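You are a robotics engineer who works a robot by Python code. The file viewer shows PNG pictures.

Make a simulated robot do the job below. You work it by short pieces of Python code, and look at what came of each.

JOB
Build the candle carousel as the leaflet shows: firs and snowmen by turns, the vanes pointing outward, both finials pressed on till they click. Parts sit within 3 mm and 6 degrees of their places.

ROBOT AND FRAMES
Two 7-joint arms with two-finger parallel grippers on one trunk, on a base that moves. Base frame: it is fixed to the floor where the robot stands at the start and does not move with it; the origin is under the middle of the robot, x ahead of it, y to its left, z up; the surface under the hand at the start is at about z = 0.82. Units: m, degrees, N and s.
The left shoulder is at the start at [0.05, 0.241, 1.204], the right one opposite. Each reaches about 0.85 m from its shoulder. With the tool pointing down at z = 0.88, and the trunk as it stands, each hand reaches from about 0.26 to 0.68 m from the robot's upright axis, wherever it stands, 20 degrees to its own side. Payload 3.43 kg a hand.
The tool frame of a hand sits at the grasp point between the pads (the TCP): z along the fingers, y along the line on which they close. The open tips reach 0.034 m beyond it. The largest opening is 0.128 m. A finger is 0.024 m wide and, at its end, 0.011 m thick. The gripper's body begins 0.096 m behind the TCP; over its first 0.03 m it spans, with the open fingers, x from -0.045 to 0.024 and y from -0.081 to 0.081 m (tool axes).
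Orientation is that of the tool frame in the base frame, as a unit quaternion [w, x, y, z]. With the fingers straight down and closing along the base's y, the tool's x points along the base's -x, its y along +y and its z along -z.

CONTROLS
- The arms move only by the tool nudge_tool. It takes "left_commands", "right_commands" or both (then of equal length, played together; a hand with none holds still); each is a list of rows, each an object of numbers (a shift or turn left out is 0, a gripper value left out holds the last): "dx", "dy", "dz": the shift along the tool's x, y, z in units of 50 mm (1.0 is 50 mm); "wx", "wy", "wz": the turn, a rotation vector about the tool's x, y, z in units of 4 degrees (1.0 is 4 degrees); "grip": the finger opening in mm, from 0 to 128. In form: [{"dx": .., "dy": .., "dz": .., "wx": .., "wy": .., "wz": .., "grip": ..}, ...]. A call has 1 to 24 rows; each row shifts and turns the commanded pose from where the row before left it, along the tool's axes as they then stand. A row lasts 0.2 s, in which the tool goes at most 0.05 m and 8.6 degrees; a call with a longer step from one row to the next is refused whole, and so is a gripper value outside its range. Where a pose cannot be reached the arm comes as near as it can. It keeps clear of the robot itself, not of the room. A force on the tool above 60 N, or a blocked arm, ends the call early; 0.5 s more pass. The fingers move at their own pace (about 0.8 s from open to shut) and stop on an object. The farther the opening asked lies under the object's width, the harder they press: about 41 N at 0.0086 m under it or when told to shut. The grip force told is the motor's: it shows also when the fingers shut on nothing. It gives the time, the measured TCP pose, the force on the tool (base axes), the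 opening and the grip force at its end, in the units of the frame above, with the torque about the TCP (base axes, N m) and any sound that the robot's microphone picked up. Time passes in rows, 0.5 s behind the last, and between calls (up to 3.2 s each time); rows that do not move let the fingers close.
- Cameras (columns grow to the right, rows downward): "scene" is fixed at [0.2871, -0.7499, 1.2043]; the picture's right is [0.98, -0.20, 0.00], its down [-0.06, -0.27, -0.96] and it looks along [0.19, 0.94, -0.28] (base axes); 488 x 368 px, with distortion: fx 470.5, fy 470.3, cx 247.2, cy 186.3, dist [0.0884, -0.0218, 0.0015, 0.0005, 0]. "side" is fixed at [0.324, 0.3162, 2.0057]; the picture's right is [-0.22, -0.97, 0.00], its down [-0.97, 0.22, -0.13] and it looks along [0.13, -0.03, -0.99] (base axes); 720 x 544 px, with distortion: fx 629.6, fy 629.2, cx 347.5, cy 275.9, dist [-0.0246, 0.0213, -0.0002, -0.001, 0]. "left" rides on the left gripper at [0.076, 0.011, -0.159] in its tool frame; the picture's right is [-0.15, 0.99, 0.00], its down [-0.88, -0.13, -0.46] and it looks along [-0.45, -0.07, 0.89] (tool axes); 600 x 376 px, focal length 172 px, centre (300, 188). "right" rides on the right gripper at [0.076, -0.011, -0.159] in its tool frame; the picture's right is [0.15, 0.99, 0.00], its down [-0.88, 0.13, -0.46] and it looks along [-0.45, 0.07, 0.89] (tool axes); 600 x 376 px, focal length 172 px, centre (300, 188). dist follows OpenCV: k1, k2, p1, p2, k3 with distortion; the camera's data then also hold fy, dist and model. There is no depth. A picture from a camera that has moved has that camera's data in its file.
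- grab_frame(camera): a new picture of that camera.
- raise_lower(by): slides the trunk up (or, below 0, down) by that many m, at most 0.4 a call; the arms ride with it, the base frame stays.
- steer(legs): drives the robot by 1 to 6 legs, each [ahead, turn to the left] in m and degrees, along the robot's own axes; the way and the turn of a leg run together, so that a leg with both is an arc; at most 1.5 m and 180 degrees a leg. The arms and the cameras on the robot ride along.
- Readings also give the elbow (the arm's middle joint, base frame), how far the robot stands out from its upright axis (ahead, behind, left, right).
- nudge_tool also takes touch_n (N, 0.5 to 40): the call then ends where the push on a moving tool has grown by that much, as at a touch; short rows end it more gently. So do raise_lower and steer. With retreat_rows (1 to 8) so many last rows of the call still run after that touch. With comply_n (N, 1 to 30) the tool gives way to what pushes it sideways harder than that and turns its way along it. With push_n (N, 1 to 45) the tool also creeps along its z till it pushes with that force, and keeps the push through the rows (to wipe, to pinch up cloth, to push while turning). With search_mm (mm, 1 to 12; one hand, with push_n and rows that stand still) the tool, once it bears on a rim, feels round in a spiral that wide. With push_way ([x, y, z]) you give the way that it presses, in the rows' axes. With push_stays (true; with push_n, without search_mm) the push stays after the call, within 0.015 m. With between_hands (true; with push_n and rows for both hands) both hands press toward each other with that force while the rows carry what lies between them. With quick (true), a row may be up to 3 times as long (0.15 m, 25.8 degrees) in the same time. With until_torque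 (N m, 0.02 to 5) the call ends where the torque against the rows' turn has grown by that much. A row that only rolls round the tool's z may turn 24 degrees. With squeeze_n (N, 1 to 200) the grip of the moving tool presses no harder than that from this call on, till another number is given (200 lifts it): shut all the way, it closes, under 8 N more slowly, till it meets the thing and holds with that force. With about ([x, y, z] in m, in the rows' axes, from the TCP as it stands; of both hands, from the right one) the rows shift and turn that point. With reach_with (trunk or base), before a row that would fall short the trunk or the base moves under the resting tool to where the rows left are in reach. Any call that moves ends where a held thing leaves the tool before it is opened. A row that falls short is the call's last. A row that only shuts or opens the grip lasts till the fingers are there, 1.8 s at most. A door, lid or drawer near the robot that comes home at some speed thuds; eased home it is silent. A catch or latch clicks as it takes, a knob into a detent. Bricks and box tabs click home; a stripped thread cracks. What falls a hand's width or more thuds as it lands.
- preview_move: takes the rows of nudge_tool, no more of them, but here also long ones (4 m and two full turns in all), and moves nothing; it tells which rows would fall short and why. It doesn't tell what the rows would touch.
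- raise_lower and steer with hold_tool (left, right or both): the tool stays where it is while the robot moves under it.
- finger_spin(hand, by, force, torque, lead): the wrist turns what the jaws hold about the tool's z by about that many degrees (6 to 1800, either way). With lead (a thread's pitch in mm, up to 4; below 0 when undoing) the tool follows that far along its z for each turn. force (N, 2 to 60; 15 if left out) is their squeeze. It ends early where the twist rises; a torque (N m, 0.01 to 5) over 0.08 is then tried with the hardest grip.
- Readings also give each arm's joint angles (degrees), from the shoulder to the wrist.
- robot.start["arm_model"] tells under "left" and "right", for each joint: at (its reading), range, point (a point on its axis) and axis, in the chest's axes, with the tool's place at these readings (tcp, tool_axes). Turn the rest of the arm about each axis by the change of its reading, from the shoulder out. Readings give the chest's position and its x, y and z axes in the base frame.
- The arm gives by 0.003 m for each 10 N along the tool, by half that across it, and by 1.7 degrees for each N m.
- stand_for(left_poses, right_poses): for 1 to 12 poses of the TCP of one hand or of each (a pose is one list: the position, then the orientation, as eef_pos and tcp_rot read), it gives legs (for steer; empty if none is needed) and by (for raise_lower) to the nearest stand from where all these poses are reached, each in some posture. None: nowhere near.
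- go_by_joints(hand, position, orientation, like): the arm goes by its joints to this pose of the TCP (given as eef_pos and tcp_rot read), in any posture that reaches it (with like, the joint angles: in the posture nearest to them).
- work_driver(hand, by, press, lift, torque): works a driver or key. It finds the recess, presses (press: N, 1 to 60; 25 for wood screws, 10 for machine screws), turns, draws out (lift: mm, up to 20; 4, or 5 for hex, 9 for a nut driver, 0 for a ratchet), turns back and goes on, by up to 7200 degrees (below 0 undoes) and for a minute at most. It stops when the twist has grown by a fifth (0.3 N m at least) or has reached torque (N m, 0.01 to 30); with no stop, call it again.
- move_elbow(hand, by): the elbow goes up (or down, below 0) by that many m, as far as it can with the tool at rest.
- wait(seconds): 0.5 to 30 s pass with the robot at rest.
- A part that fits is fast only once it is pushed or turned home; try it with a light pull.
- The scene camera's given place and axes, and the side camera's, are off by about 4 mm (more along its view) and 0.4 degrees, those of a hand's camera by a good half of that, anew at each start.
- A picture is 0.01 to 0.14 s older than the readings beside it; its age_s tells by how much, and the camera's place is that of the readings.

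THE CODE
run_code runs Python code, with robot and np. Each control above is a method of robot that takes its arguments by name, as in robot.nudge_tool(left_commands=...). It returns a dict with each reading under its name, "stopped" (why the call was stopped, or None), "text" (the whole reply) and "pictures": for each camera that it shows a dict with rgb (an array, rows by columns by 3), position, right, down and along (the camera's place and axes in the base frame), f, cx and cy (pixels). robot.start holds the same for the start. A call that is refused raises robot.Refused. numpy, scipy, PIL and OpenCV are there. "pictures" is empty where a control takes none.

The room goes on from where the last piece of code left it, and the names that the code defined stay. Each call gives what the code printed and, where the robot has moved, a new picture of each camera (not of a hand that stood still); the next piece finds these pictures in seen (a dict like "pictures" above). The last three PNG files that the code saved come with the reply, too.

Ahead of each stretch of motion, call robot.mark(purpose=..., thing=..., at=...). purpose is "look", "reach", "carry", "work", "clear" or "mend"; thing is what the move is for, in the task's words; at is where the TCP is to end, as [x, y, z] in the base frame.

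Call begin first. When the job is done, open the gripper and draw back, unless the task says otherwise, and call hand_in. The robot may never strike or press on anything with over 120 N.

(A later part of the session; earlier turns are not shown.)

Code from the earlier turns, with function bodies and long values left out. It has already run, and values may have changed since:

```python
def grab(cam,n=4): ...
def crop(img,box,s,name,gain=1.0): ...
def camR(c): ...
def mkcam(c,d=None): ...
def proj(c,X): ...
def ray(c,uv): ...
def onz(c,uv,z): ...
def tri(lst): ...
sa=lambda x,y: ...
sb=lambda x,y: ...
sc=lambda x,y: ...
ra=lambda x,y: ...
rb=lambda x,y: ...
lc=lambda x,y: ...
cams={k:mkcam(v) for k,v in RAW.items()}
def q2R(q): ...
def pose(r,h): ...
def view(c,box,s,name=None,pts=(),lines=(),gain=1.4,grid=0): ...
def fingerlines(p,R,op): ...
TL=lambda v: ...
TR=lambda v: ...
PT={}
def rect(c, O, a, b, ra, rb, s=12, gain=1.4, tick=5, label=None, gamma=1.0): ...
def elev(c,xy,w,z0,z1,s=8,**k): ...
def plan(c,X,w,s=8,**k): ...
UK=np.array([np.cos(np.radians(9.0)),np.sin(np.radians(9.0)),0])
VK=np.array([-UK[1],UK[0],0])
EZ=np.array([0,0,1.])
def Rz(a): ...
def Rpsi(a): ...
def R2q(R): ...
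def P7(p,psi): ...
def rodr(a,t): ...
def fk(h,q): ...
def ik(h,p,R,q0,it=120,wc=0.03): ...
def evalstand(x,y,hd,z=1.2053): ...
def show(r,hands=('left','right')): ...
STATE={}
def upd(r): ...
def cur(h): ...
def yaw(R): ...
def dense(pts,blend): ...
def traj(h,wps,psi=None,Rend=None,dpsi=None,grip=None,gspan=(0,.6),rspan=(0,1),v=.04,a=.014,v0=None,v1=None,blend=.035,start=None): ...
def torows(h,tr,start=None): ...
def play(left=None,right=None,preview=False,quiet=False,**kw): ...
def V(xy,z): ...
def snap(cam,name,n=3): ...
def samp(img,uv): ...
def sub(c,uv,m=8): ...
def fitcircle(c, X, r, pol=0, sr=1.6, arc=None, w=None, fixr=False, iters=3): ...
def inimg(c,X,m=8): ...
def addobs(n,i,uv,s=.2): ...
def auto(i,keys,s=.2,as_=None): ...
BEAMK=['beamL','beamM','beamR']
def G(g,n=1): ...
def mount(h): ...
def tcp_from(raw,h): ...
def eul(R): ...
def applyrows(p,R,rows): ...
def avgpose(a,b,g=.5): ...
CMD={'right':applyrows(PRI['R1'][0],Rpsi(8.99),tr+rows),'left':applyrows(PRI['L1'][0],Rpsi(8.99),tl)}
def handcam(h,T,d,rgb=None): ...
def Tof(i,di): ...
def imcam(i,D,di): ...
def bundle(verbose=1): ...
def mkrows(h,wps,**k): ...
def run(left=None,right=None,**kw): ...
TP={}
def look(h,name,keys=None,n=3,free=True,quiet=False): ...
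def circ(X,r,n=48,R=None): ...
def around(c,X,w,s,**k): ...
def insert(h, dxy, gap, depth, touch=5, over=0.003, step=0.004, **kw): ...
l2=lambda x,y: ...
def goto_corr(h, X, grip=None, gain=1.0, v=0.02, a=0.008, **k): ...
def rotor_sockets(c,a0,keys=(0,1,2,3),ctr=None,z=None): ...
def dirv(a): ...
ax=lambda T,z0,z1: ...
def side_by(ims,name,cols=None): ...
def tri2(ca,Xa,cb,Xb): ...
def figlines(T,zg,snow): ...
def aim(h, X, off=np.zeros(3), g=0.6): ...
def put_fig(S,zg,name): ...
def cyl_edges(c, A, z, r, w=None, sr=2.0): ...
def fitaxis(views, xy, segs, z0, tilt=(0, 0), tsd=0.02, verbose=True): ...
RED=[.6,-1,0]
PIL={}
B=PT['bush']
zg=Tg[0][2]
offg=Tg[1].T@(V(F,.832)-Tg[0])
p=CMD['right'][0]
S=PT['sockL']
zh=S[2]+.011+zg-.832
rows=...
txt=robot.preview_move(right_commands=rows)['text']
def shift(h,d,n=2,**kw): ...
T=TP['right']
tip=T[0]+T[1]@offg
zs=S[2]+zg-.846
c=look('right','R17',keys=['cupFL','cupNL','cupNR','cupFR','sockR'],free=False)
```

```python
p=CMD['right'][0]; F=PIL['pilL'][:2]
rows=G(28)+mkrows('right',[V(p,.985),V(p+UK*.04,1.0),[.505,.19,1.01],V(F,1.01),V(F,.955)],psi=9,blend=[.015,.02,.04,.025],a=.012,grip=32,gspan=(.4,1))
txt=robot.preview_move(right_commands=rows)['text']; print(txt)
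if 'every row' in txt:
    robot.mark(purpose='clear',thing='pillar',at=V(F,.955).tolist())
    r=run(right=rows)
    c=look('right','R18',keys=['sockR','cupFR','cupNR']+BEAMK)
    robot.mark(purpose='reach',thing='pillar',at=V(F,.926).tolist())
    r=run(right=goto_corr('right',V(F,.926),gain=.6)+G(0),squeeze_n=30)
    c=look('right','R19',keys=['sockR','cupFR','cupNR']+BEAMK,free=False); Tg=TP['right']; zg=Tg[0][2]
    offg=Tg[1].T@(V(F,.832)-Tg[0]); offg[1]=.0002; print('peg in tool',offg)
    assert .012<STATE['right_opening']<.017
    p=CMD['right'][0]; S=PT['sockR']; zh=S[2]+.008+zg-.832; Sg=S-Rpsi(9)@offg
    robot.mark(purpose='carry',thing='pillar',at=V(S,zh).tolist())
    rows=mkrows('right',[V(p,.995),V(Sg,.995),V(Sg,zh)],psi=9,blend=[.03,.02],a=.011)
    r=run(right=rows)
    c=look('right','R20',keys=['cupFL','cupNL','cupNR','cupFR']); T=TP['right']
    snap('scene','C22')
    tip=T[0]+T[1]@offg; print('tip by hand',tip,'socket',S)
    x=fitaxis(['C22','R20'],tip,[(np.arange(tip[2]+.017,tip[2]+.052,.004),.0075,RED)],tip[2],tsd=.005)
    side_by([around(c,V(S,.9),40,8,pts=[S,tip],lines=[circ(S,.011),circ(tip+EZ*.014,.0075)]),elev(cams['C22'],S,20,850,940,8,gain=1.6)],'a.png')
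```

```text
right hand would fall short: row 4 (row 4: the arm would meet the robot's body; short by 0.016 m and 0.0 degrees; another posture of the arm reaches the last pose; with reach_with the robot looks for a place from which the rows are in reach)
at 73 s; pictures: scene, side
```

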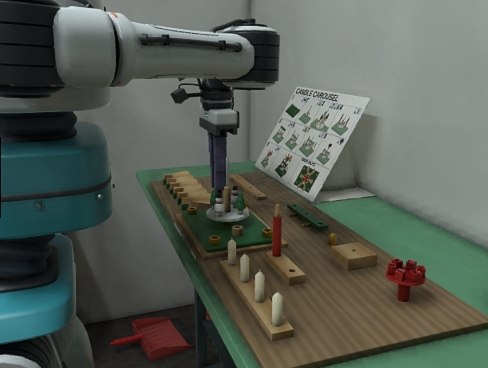

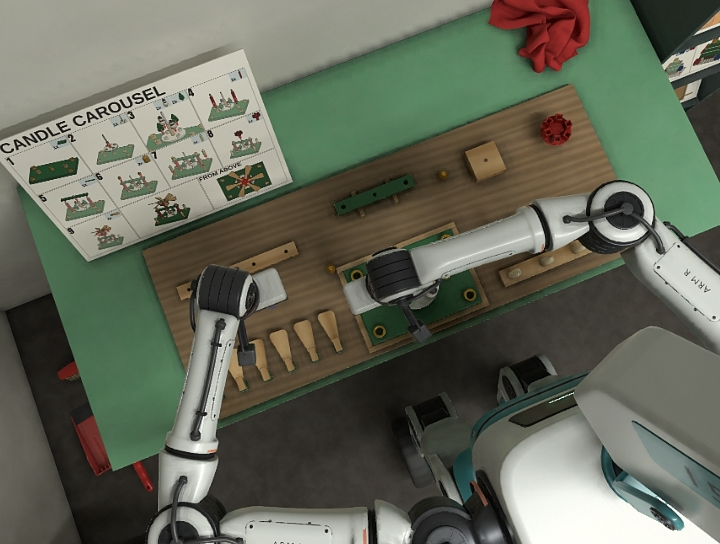

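```python
rows=G(28)+mkrows('right',[V(p,.98),V(p+[.04,-.004,0],.995),[.505,.18,1.01],V(F,1.01),V(F,.955)],psi=9,blend=[.012,.02,.04,.025],a=.012,grip=32,gspan=(.4,1))
txt=robot.preview_move(right_commands=rows)['text']; print(txt)
if 'every row' in txt:
    robot.mark(purpose='clear',thing='pillar',at=V(F,.955).tolist())
    r=run(right=rows)
    c=look('right','R18',keys=['sockR','cupFR','cupNR']+BEAMK)
    robot.mark(purpose='reach',thing='pillar',at=V(F,.926).tolist())
    r=run(right=goto_corr('right',V(F,.926),gain=.6)+G(0),squeeze_n=30)
    c=look('right','R19',keys=['sockR','cupFR','cupNR']+BEAMK,free=False); Tg=TP['right']; zg=Tg[0][2]
    offg=Tg[1].T@(V(F,.832)-Tg[0]); offg[1]=.0002; print('peg in tool',offg)
    assert .012<STATE['right_opening']<.017
    p=CMD['right'][0]; S=PT['sockR']; zh=S[2]+.008+zg-.832; Sg=S-Rpsi(9)@offg
    robot.mark(purpose='carry',thing='pillar',at=V(S,zh).tolist())
    rows=mkrows('right',[V(p,.995),V(Sg,.995),V(Sg,zh)],psi=9,blend=[.03,.02],a=.011)
    r=run(right=rows)
    c=look('right','R20',keys=['cupFL','cupNL','cupNR','cupFR']); T=TP['right']
    snap('scene','C22')
    tip=T[0]+T[1]@offg; print('tip by hand',tip,'socket',S)
    x=fitaxis(['C22','R20'],tip,[(np.arange(tip[2]+.017,tip[2]+.052,.004),.0075,RED)],tip[2],tsd=.005)
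    side_by([around(c,V(S,.9),40,8,pts=[S,tip],lines=[circ(S,.011),circ(tip+EZ*.014,.0075)]),elev(cams['C22'],S,20,850,940,8,gain=1.6)],'a.png')
```

```text
every row is in reach
t 76.6 stopped: None
  right [ 0.4894 -0.0035  0.9557] yaw/pitch/roll [ 8.95  0.24 -0.1 ] F [-0.1, 0.3, -0.5] T [0.05, -0.02, 0.0] open 0.0314 gf 0.1 q [87.6, 26.8, -90.1, 105.7, -92.3, 89.6, -101.1]
  > right joints allow a turn about the tool's z of: [270.0, -70.0]
R18 TCP [ 0.4892 -0.0026  0.9555] [ 8.92  0.19 -0.13] cmd [ 0.4893 -0.0028  0.9551] [ 8.99  0.04 -0.01] marks [('sockR', 0.0), ('cupFR', 0.2), ('cupNR', 0.1)]
t 79.8 stopped: None
  right [ 0.4905 -0.0031  0.9253] yaw/pitch/roll [8.95 0.11 0.01] F [-0.2, 0.9, 0.5] T [-0.01, -0.03, 0.0] open 0.0145 gf 24.9 q [84.7, 26.8, -92.2, 105.1, -95.7, 86.9, -101.5]
  > right joints allow a turn about the tool's z of: [280.0, -70.0]
R19 TCP [ 0.4902 -0.003   0.9255] [ 8.97  0.12 -0.06] cmd [ 0.4895 -0.0028  0.9257] [ 8.97  0.09 -0.04] marks [('sockR', 0.1), ('cupFR', 0.0), ('cupNR', 0.1)]
peg in tool [0.0006 0.0002 0.0935]
t 81.8 stopped: None
  right [0.438  0.1063 0.9644] yaw/pitch/roll [8.95 0.11 0.01] F [0.9, -0.3, -0.5] T [-0.01, 0.01, -0.02] open 0.0145 gf 24.8 q [88.4, 6.6, -89.7, 96.9, -91.5, 90.4, -89.7]
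  > right joints allow a turn about the tool's z of: [260.0, -80.0]
R20 TCP [0.4378 0.1069 0.9641] [ 8.93  0.11 -0.02] cmd [0.4371 0.1062 0.964 ] [8.99 0.02 0.  ] marks [('cupFL', 0.3), ('cupNL', 0.1), ('cupNR', 0.2)]
tip by hand [0.4369 0.1069 0.8706] socket [0.4363 0.1062 0.8624]
axis at z=0.871 [0.4371 0.1066] tilt deg [-0.16  0.06] {'C22': (8, 0.12, 7.5), 'R20': (9, 0.03, 6.8)}
at 82 s; pictures: scene, right, side, a.png
```

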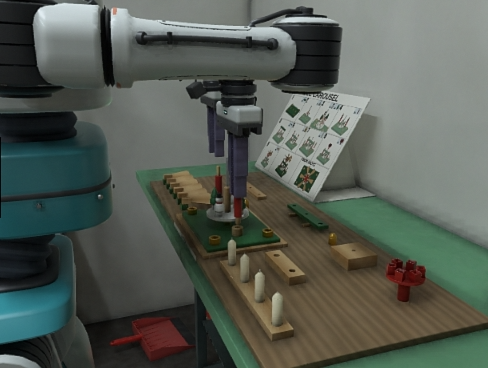

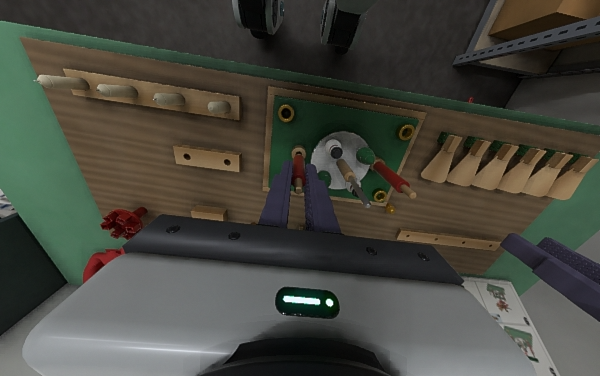

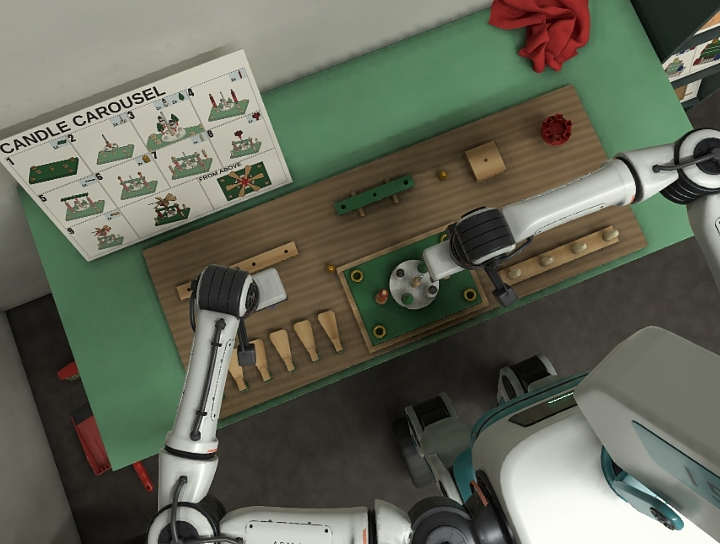

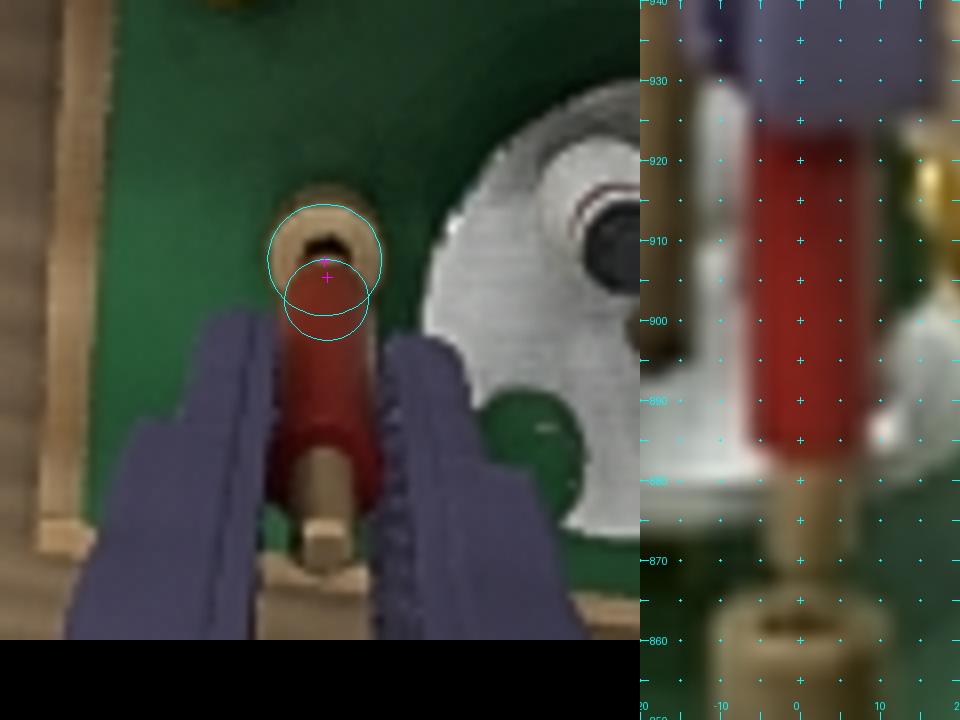

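```python
zs=S[2]+zg-.846
r=insert('right',[-.0007,-.0004],.008,.014,touch=8,over=.003,step=.004)
ok=STATE['right_eef_pos'][2]<zs+.0015; print(zs,ok)
if ok:
    p=CMD['right'][0]; W=np.array([.53,-.05,1.0])
    robot.mark(purpose='clear',thing='pillar',at=W.tolist())
    rows=G(28)+mkrows('right',[V(p,1.015),W],psi=9,blend=[.012],a=.012,grip=32,gspan=(.4,1))
    r=run(right=rows)
    c=look('right','R21',keys=['cupFR','cupNR']+BEAMK); snap('scene','C23'); snap('side','S11'); look('left','L23',keys=['cupFL','cupNL','cupNR']+BEAMK,free=False)
    AX={}
    for k in('sockL','sockR'):
        AX[k]=fitaxis(['C23','R21','L23','S11'],PT[k],[(np.arange(.872,.934,.005),.0075,RED)],.8624,tsd=.015)
        print('  top',AX[k][:2]+AX[k][2:]*.095-PT[k][:2])
    side_by([elev(cams[i],PT[k],14,850,1000,6,gain=1.6,label=i+k) for k in('sockL','bush','sockR') for i in('C23','R21','L23')],'a.png')
    side_by([rect(cams['S11'],V(B,z),-VK,UK,(-90,90),(-20,20),8,label=str(z)) for z in(.9575,.990)],'b.png',1)
```

```text
t 83.5 stopped: None
  right [0.4365 0.1043 0.9422] yaw/pitch/roll [ 8.83 -0.12  0.11] F [0.9, 0.5, 6.7] T [0.11, -0.05, 0.01] open 0.0145 gf 24.6 q [86.3, 7.1, -91.6, 97.4, -93.9, 88.3, -89.5]
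  > right joints allow a turn about the tool's z of: [270.0, -80.0]
  went down 21.9 mm (seat expected at 22.0)
0.9419629792763237 True
t 86.8 stopped: None
  right [ 0.528  -0.0511  1.0009] yaw/pitch/roll [ 8.83  0.01 -0.11] F [0.4, 0.5, 0.5] T [-0.03, -0.01, 0.02] open 0.0316 gf 0.0 q [90.4, 34.3, -85.3, 103.2, -88.6, 94.8, -111.0]
  > right joints allow a turn about the tool's z of: [280.0, -60.0]
R21 TCP [ 0.528  -0.0515  1.0009] [ 8.82 -0.01 -0.12] cmd [ 0.5297 -0.0502  1.0001] [ 8.97  0.   -0.02] marks [('cupFR', 0.2), ('cupNR', 0.1), ('beamL', 0.2), ('beamM', 0.1), ('beamR', 0.1)]
L23 TCP [0.4398 0.4497 0.9709] [ 9.12 -0.06 -0.09] cmd [0.4402 0.4501 0.9703] [ 9.05  0.03 -0.04] marks [('cupFL', 0.2), ('cupNL', 0.1), ('cupNR', 0.0), ('beamL', 0.2), ('beamM', 0.1), ('beamR', 0.1)]
axis at z=0.862 [0.4167 0.2308] tilt deg [-0.34  1.83] {'C23': (10, 0.47, 7.1), 'R21': (11, 0.2, 7.7), 'L23': (13, 0.32, 7.4), 'S11': (13, -0.07, 6.9)}
  top [0.0001 0.0014]
axis at z=0.862 [0.4364 0.1057] tilt deg [0.   0.06] {'C23': (13, 0.1, 7.3), 'R21': (13, -0.09, 7.4), 'L23': (5, -0.33, 7.8), 'S11': (13, 0.04, 7.4)}
  top [ 0.0002 -0.0004]
at 87 s; pictures: scene, right, side, a.png, b.png
```

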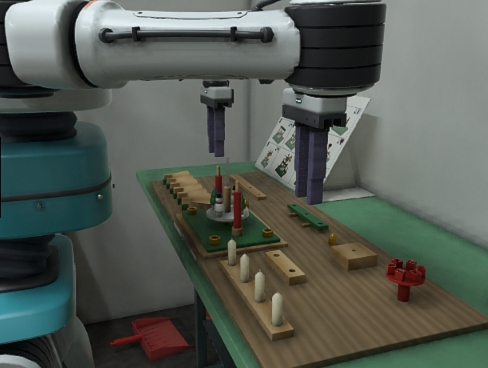

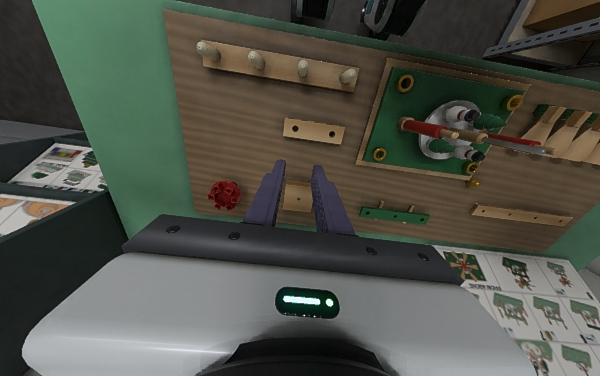

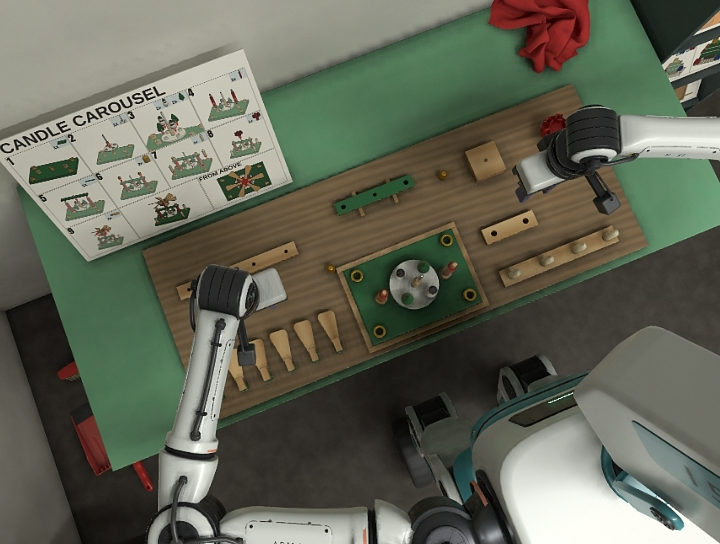

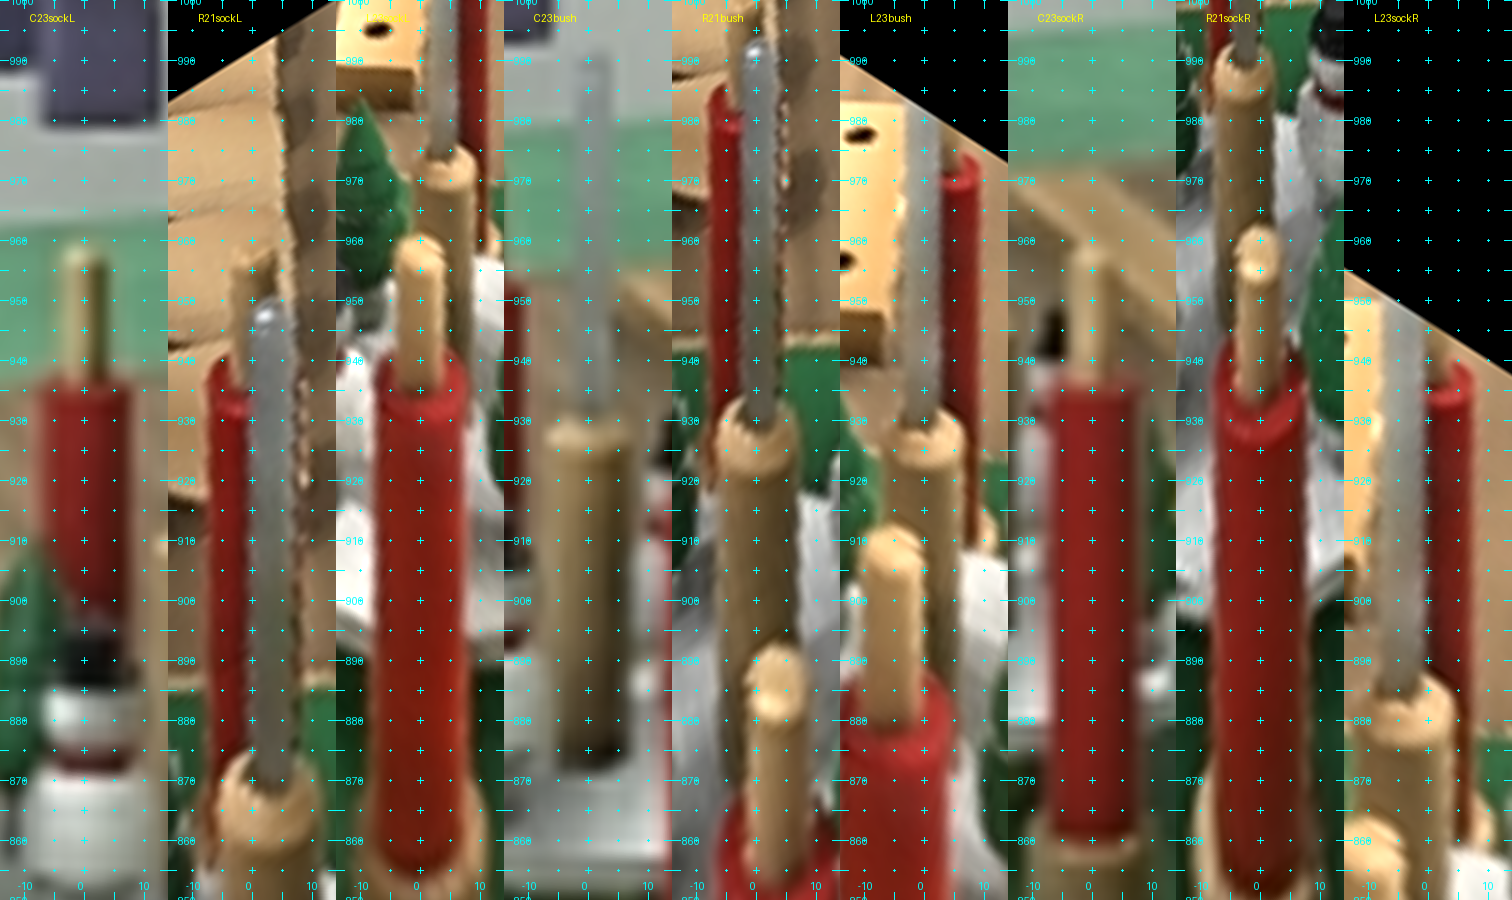

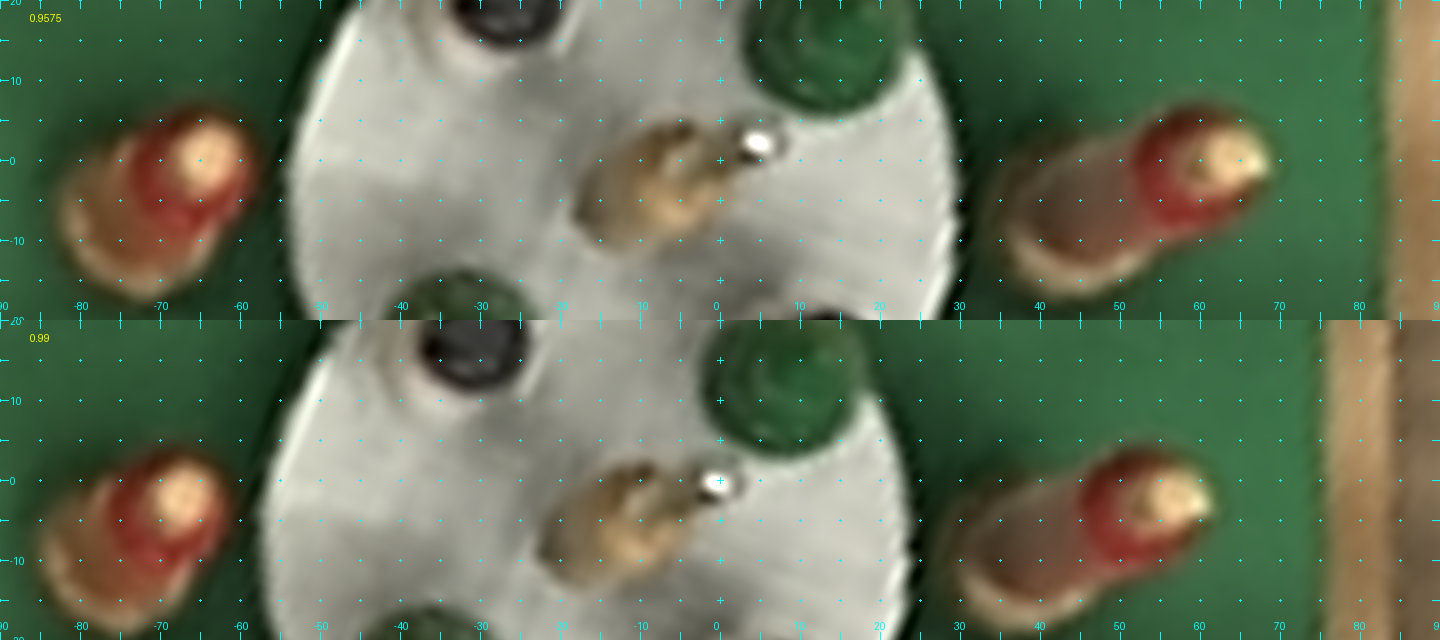

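```python
BM=np.mean([PT[k] for k in BEAMK],0); dv=PT['beamL']-PT['beamR']; byaw=np.degrees(np.arctan2(dv[1],dv[0]))-90
dv=PT['sockL']-PT['sockR']; kyaw=np.degrees(np.arctan2(dv[1],dv[0]))-90; print(BM,byaw,kyaw,np.linalg.norm(dv))
rows=mkrows('left',[V(BM+[-.01,.015,0],.97),V(BM,.92),V(BM,.892)],psi=byaw-90,blend=[.05,.02],grip=40,rspan=(0,.85),a=.012)
txt=robot.preview_move(left_commands=rows)['text']; print(txt,len(rows))
if 'every row' in txt:
    robot.mark(purpose='reach',thing='beam',at=V(BM,.8685).tolist())
    r=run(left=rows)
    c=look('left','L24',keys=BEAMK+['cupFR','cupFL']); T=TP['left']
    a=around(c,BM,80,6,lines=fingerlines(*T,STATE['left_opening']),pts=[PT[k] for k in BEAMK])
    b=rect(cams['S2'],BM,-VK,UK,(-85,85),(-35,35),6)
    side_by([a,b],'a.png')
    side_by([rect(cams['scene'],V(BM-VK*.075,0),UK,EZ,(-30,30),(820,860),14,gain=2),rect(cams['R4'],V(BM-UK*.012,0),-VK,EZ,(-30,30),(820,860),14,gain=2)],'b.png')
```

```text
[0.6116 0.199  0.8462] 9.180998344632371 9.137164630121731 0.12783680076723372
every row is in reach 15
t 90.3 stopped: None
  left [0.6114 0.1978 0.8933] yaw/pitch/roll [-81.08  -0.01   0.16] F [0.0, -0.5, 0.8] T [-0.02, 0.0, -0.02] open 0.0398 gf 0.1 q [81.0, 17.2, -89.9, 64.9, 83.2, -83.9, -42.1]
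  > left joints allow a turn about the tool's z of: [130.0, -210.0]
L24 TCP [0.6108 0.1978 0.8936] [-81.2    0.01   0.16] cmd [0.6115 0.1988 0.8922] [-80.86  -0.     0.02] marks [('beamL', 0.2), ('beamM', 0.1), ('beamR', 0.0), ('cupFR', 0.1), ('cupFL', 0.1)]
at 90 s; pictures: scene, left, side, a.png, b.png
```

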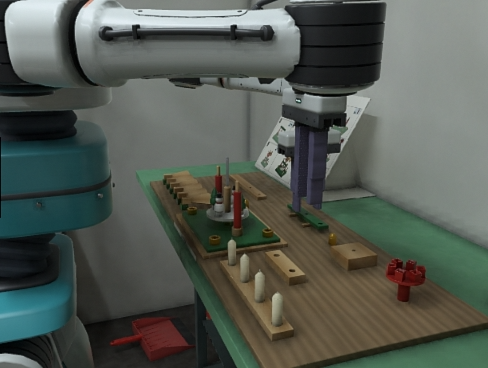

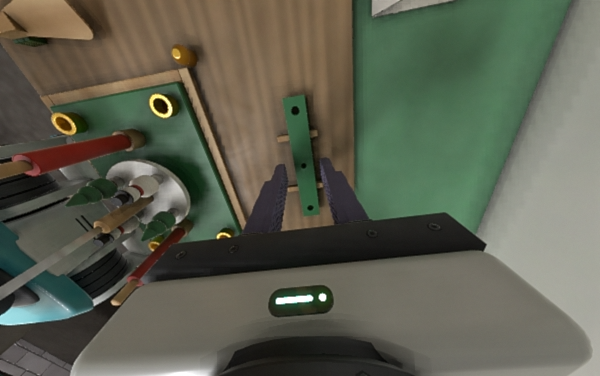

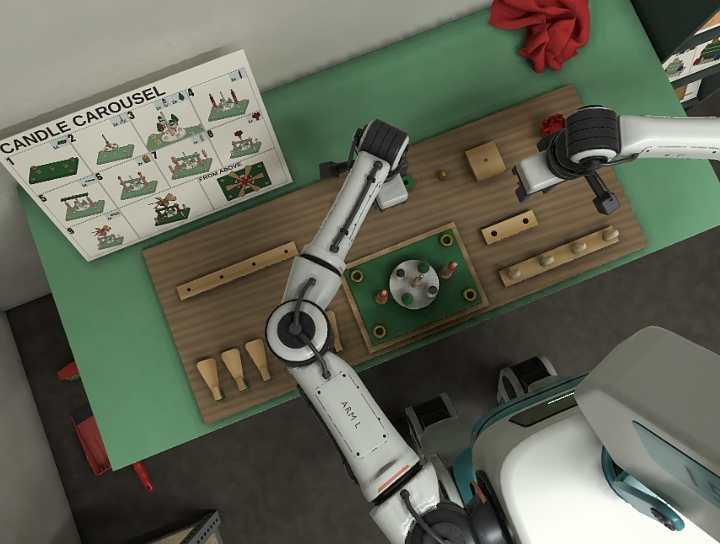

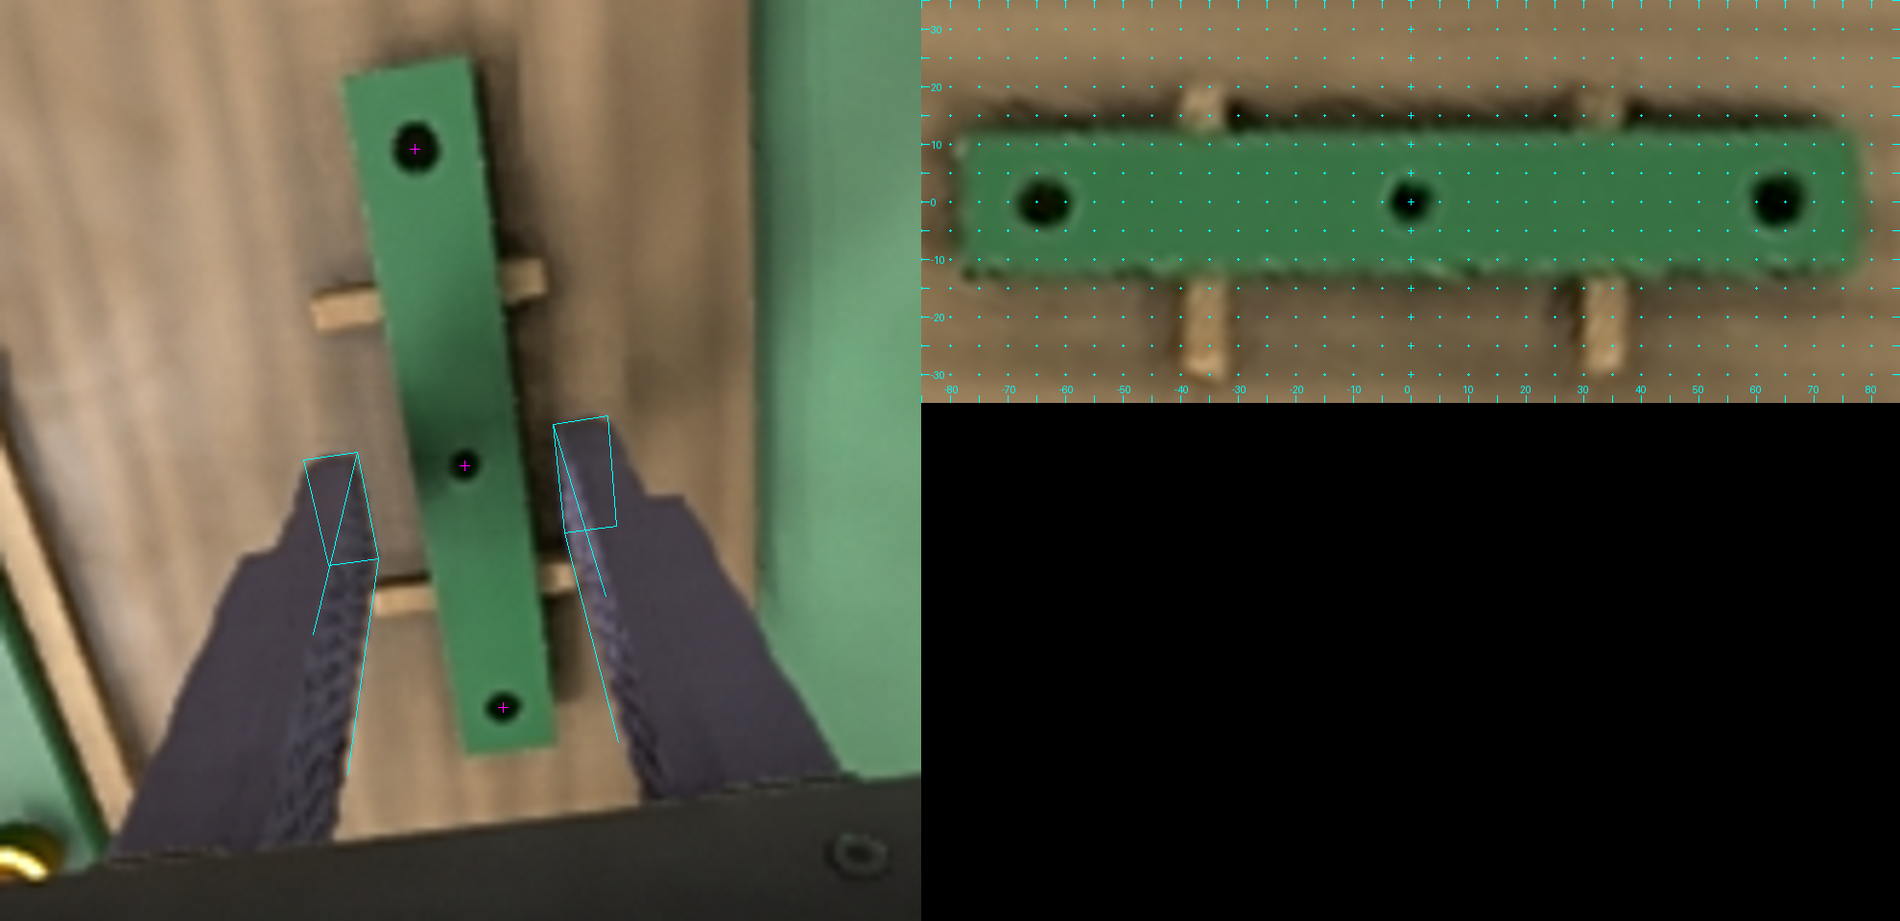

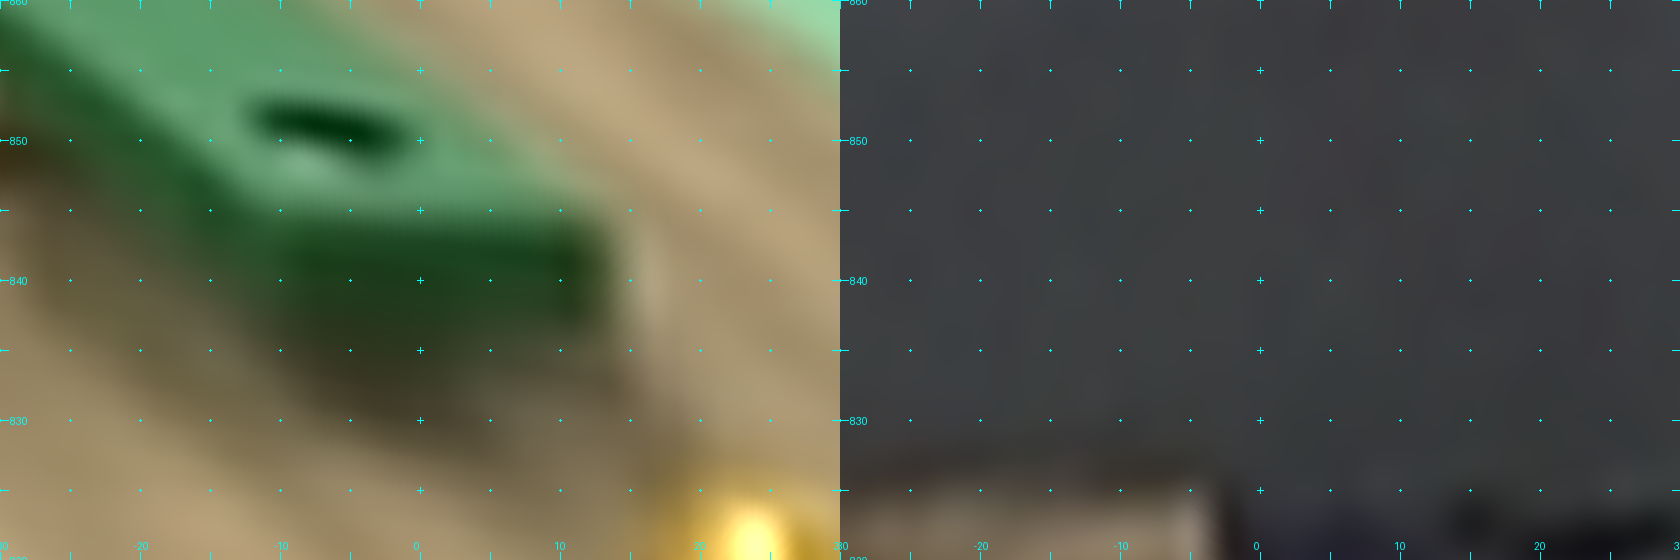

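```python
r=run(left=goto_corr('left',V(BM,.8685),gain=.6)+G(0),squeeze_n=35)
c=look('left','L25',keys=['cupFR','cupFL','beamL','beamM','beamR'],free=False); Tg=TP['left']; zg=Tg[0][2]
assert .021<STATE['left_opening']<.026
def beam_holes(c,T,hz,keys=(0,1,2)):
    out={}
    for k in keys:
        X=T[0]+T[1]@hz[k]; f=fitcircle(c,X,(.0043,.0034,.0043)[k],-1,w=[0,1,0],sr=1.8)
        if f: out[k]=f[0]; print('  hole',k,f[0],'tool',(T[1].T@(f[0]-T[0])*1e3).round(2),'r %.1f rms %.2f'%(f[1]*1e3,f[2]))
    return out
hz=[Tg[1].T@(PT[k]-Tg[0]) for k in BEAMK]; print(np.array(hz)*1e3)
H=beam_holes(c,Tg,hz); hz=[Tg[1].T@(H[k]-Tg[0]) for k in range(3)]
SH=np.array([B[0]+.0004,B[1]+.0002,.991])
p=CMD['left'][0]; zh=.997+zg-.838
dv=hz[0]-hz[2]; dy=np.degrees(np.arctan2(dv[1],dv[0])); print('beam skew in tool',dy)
psiB=kyaw-90+dy; Sg=SH-Rpsi(psiB)@hz[1]
rows=mkrows('left',[V(p,1.055),V(Sg,1.055),V(Sg,zh)],psi=psiB,blend=[.09,.025],a=.011)
txt=robot.preview_move(left_commands=rows)['text']; print(txt,len(rows))
if 'every row' in txt:
    robot.mark(purpose='carry',thing='beam',at=V(Sg,zh).tolist())
    r=run(left=rows)
    c=look('left','L26',keys=['cupFR','cupFL','cupNR','cupNL']); T=TP['left']
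    H=beam_holes(c,T,hz); print('targets',PT['sockL'],SH,PT['sockR'])
    snap('scene','C24'); look('right','R22',keys=['cupFR','cupNR'],free=False)
    side_by([around(c,V(B,.99),80,6,pts=list(H.values())),elev(cams['C24'],B,25,930,1040,8,gain=1.6),elev(cams['R22'],B,25,930,1040,8,gain=1.6)],'a.png')
```

```text
t 92.1 stopped: None
  left [0.6118 0.1998 0.8688] yaw/pitch/roll [-81.08   0.06   0.25] F [0.5, 0.5, -0.2] T [0.04, -0.01, 0.02] open 0.0232 gf 32.5 q [78.6, 16.7, -90.4, 63.1, 81.7, -81.6, -43.0]
  > left joints allow a turn about the tool's z of: [130.0, -220.0]
L25 TCP [0.6112 0.1999 0.8684] [-81.05   0.     0.24] cmd [0.6118 0.1993 0.8677] [-80.98   0.01   0.09] marks [('cupFL', 0.1), ('beamL', 0.6), ('beamM', 0.1), ('beamR', 0.4)]
[[ 63.0229  -0.1454  22.2588]
 [ -0.9501   0.0853  22.1659]
 [-64.8532   0.3645  22.1851]]
  hole 0 [0.6018 0.2625 0.8461] tool [63.35  0.34 22.26] r 4.3 rms 0.26
  hole 1 [0.6115 0.199  0.8462] tool [-0.91  0.01 22.17] r 3.5 rms 0.25
  hole 2 [0.6213 0.1355 0.8462] tool [-65.1   -0.13  22.18] r 4.1 rms 0.07
beam skew in tool 0.2088073108642988
every row is in reach 12
t 95.0 stopped: None
  left [0.4252 0.1692 1.029 ] yaw/pitch/roll [-80.59   0.     0.  ] F [-0.5, -0.7, -1.1] T [-0.01, 0.02, -0.01] open 0.0231 gf 31.8 q [92.9, 34.1, -81.9, 116.0, 96.5, -97.8, -7.0]
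  > left joints allow a turn about the tool's z of: [160.0, -180.0]
L26 TCP [0.4248 0.1703 1.029 ] [-80.51   0.09  -0.05] cmd [0.4261 0.1703 1.0276] [-80.64   0.     0.  ] marks [('cupFL', 0.1), ('cupNL', 0.2)]
  hole 0 [0.4148 0.2328 1.0068] tool [63.3   0.46 22.26] r 5.0 rms 0.41
  hole 1 [0.4244 0.1701 1.0068] tool [-0.16 -0.41 22.17] r 4.2 rms 0.27
  hole 2 [0.4353 0.1065 1.0067] tool [-64.66  -0.11  22.18] r 4.4 rms 0.13
targets [0.416  0.2324 0.8624] [0.4264 0.1696 0.991 ] [0.4363 0.1062 0.8624]
R22 TCP [ 0.5279 -0.0515  1.001 ] [ 8.83 -0.02 -0.23] cmd [ 0.5292 -0.0506  1.0004] [ 8.93 -0.   -0.05] marks [('cupFR', 0.2), ('cupNR', 0.1)]
at 95 s; pictures: scene, left, side, a.png
```

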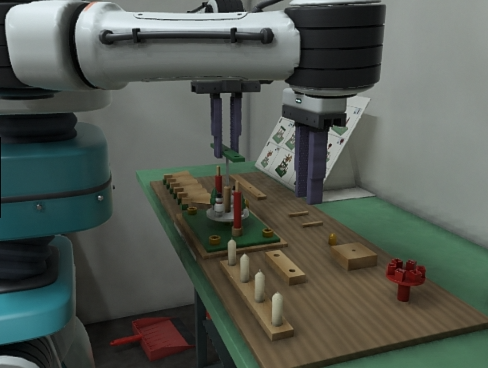

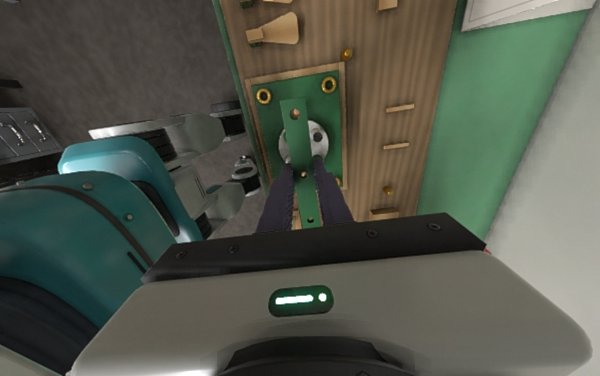

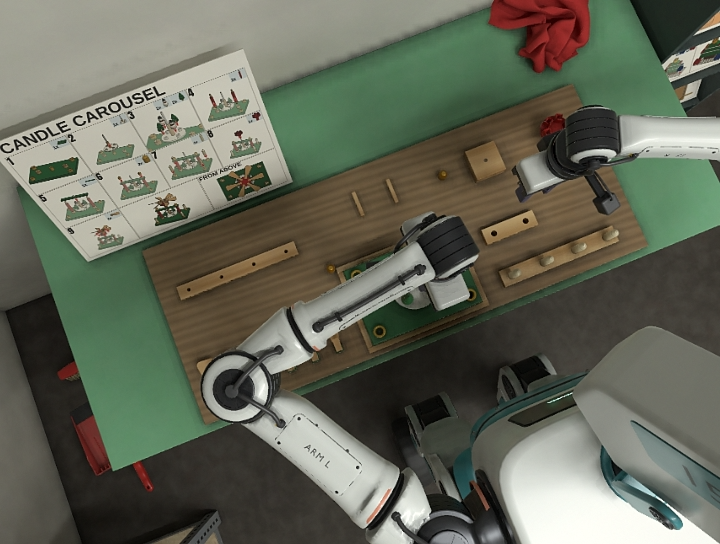

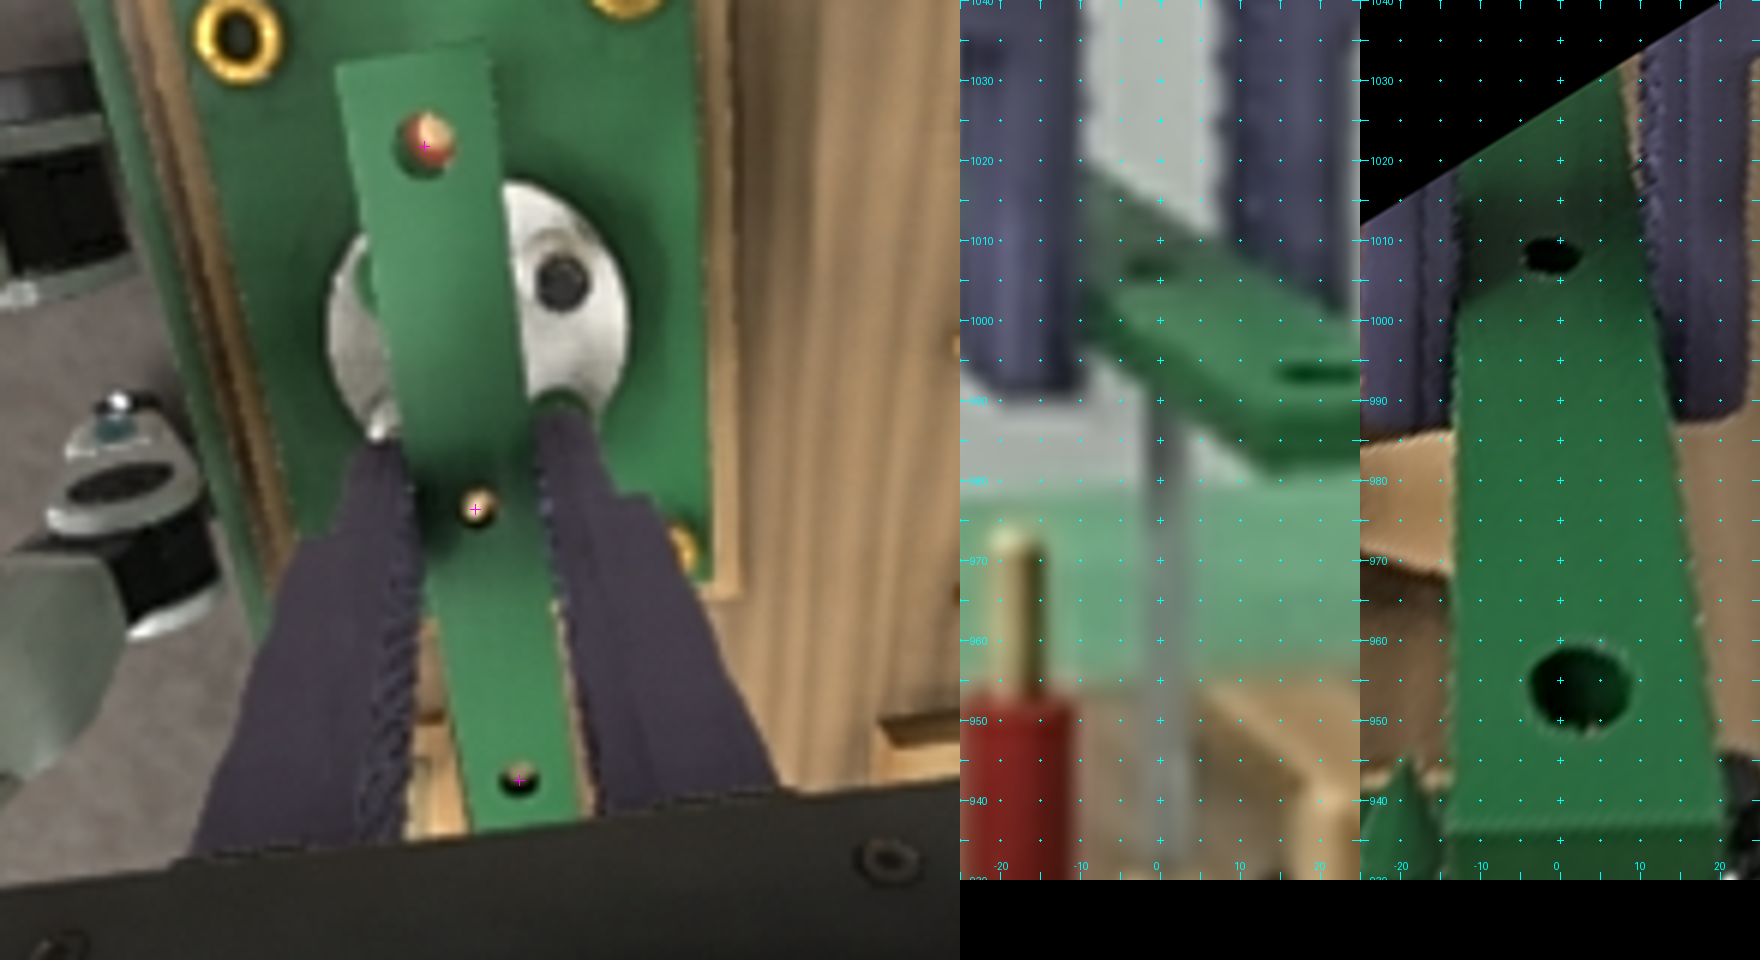

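```python
robot.mark(purpose='carry',thing='beam',at=[.4262,.1703,.9675])
r=shift('left',[.0014,0.0,-.005])
c=look('left','L27',keys=['cupFR','cupFL','cupNR','cupNL']); T=TP['left']
for k in range(3): print(T[0]+T[1]@hz[k])
print('targets',PT['sockL'],SH,PT['sockR'])
snap('scene','C25'); look('right','R23',keys=['cupFR','cupNR'],free=False,quiet=True)
side_by([around(c,V(B,.99),80,6,pts=[T[0]+T[1]@h for h in hz]),elev(cams['C25'],B,25,930,1040,8,gain=1.6),elev(cams['R23'],B,25,930,1040,8,gain=1.6)],'a.png')
```

```text
t 95.7 stopped: None
  left [0.4283 0.1697 1.024 ] yaw/pitch/roll [-80.59  -0.01   0.16] F [-0.5, 0.9, -1.3] T [0.01, 0.02, 0.01] open 0.0231 gf 31.7 q [92.2, 33.9, -82.3, 115.8, 95.6, -97.3, -7.3]
  > left joints allow a turn about the tool's z of: [160.0, -180.0]
L27 TCP [0.4268 0.17   1.0235] [-80.57   0.07   0.04] cmd [0.4273 0.1702 1.0232] [-80.6    0.02   0.01] marks [('cupFL', 0.2), ('cupNL', 0.2)]
[0.4167 0.2326 1.0013]
[0.4269 0.1691 1.0013]
[0.4373 0.1058 1.0012]
targets [0.416  0.2324 0.8624] [0.4264 0.1696 0.991 ] [0.4363 0.1062 0.8624]
at 96 s; pictures: scene, left, side, a.png
```

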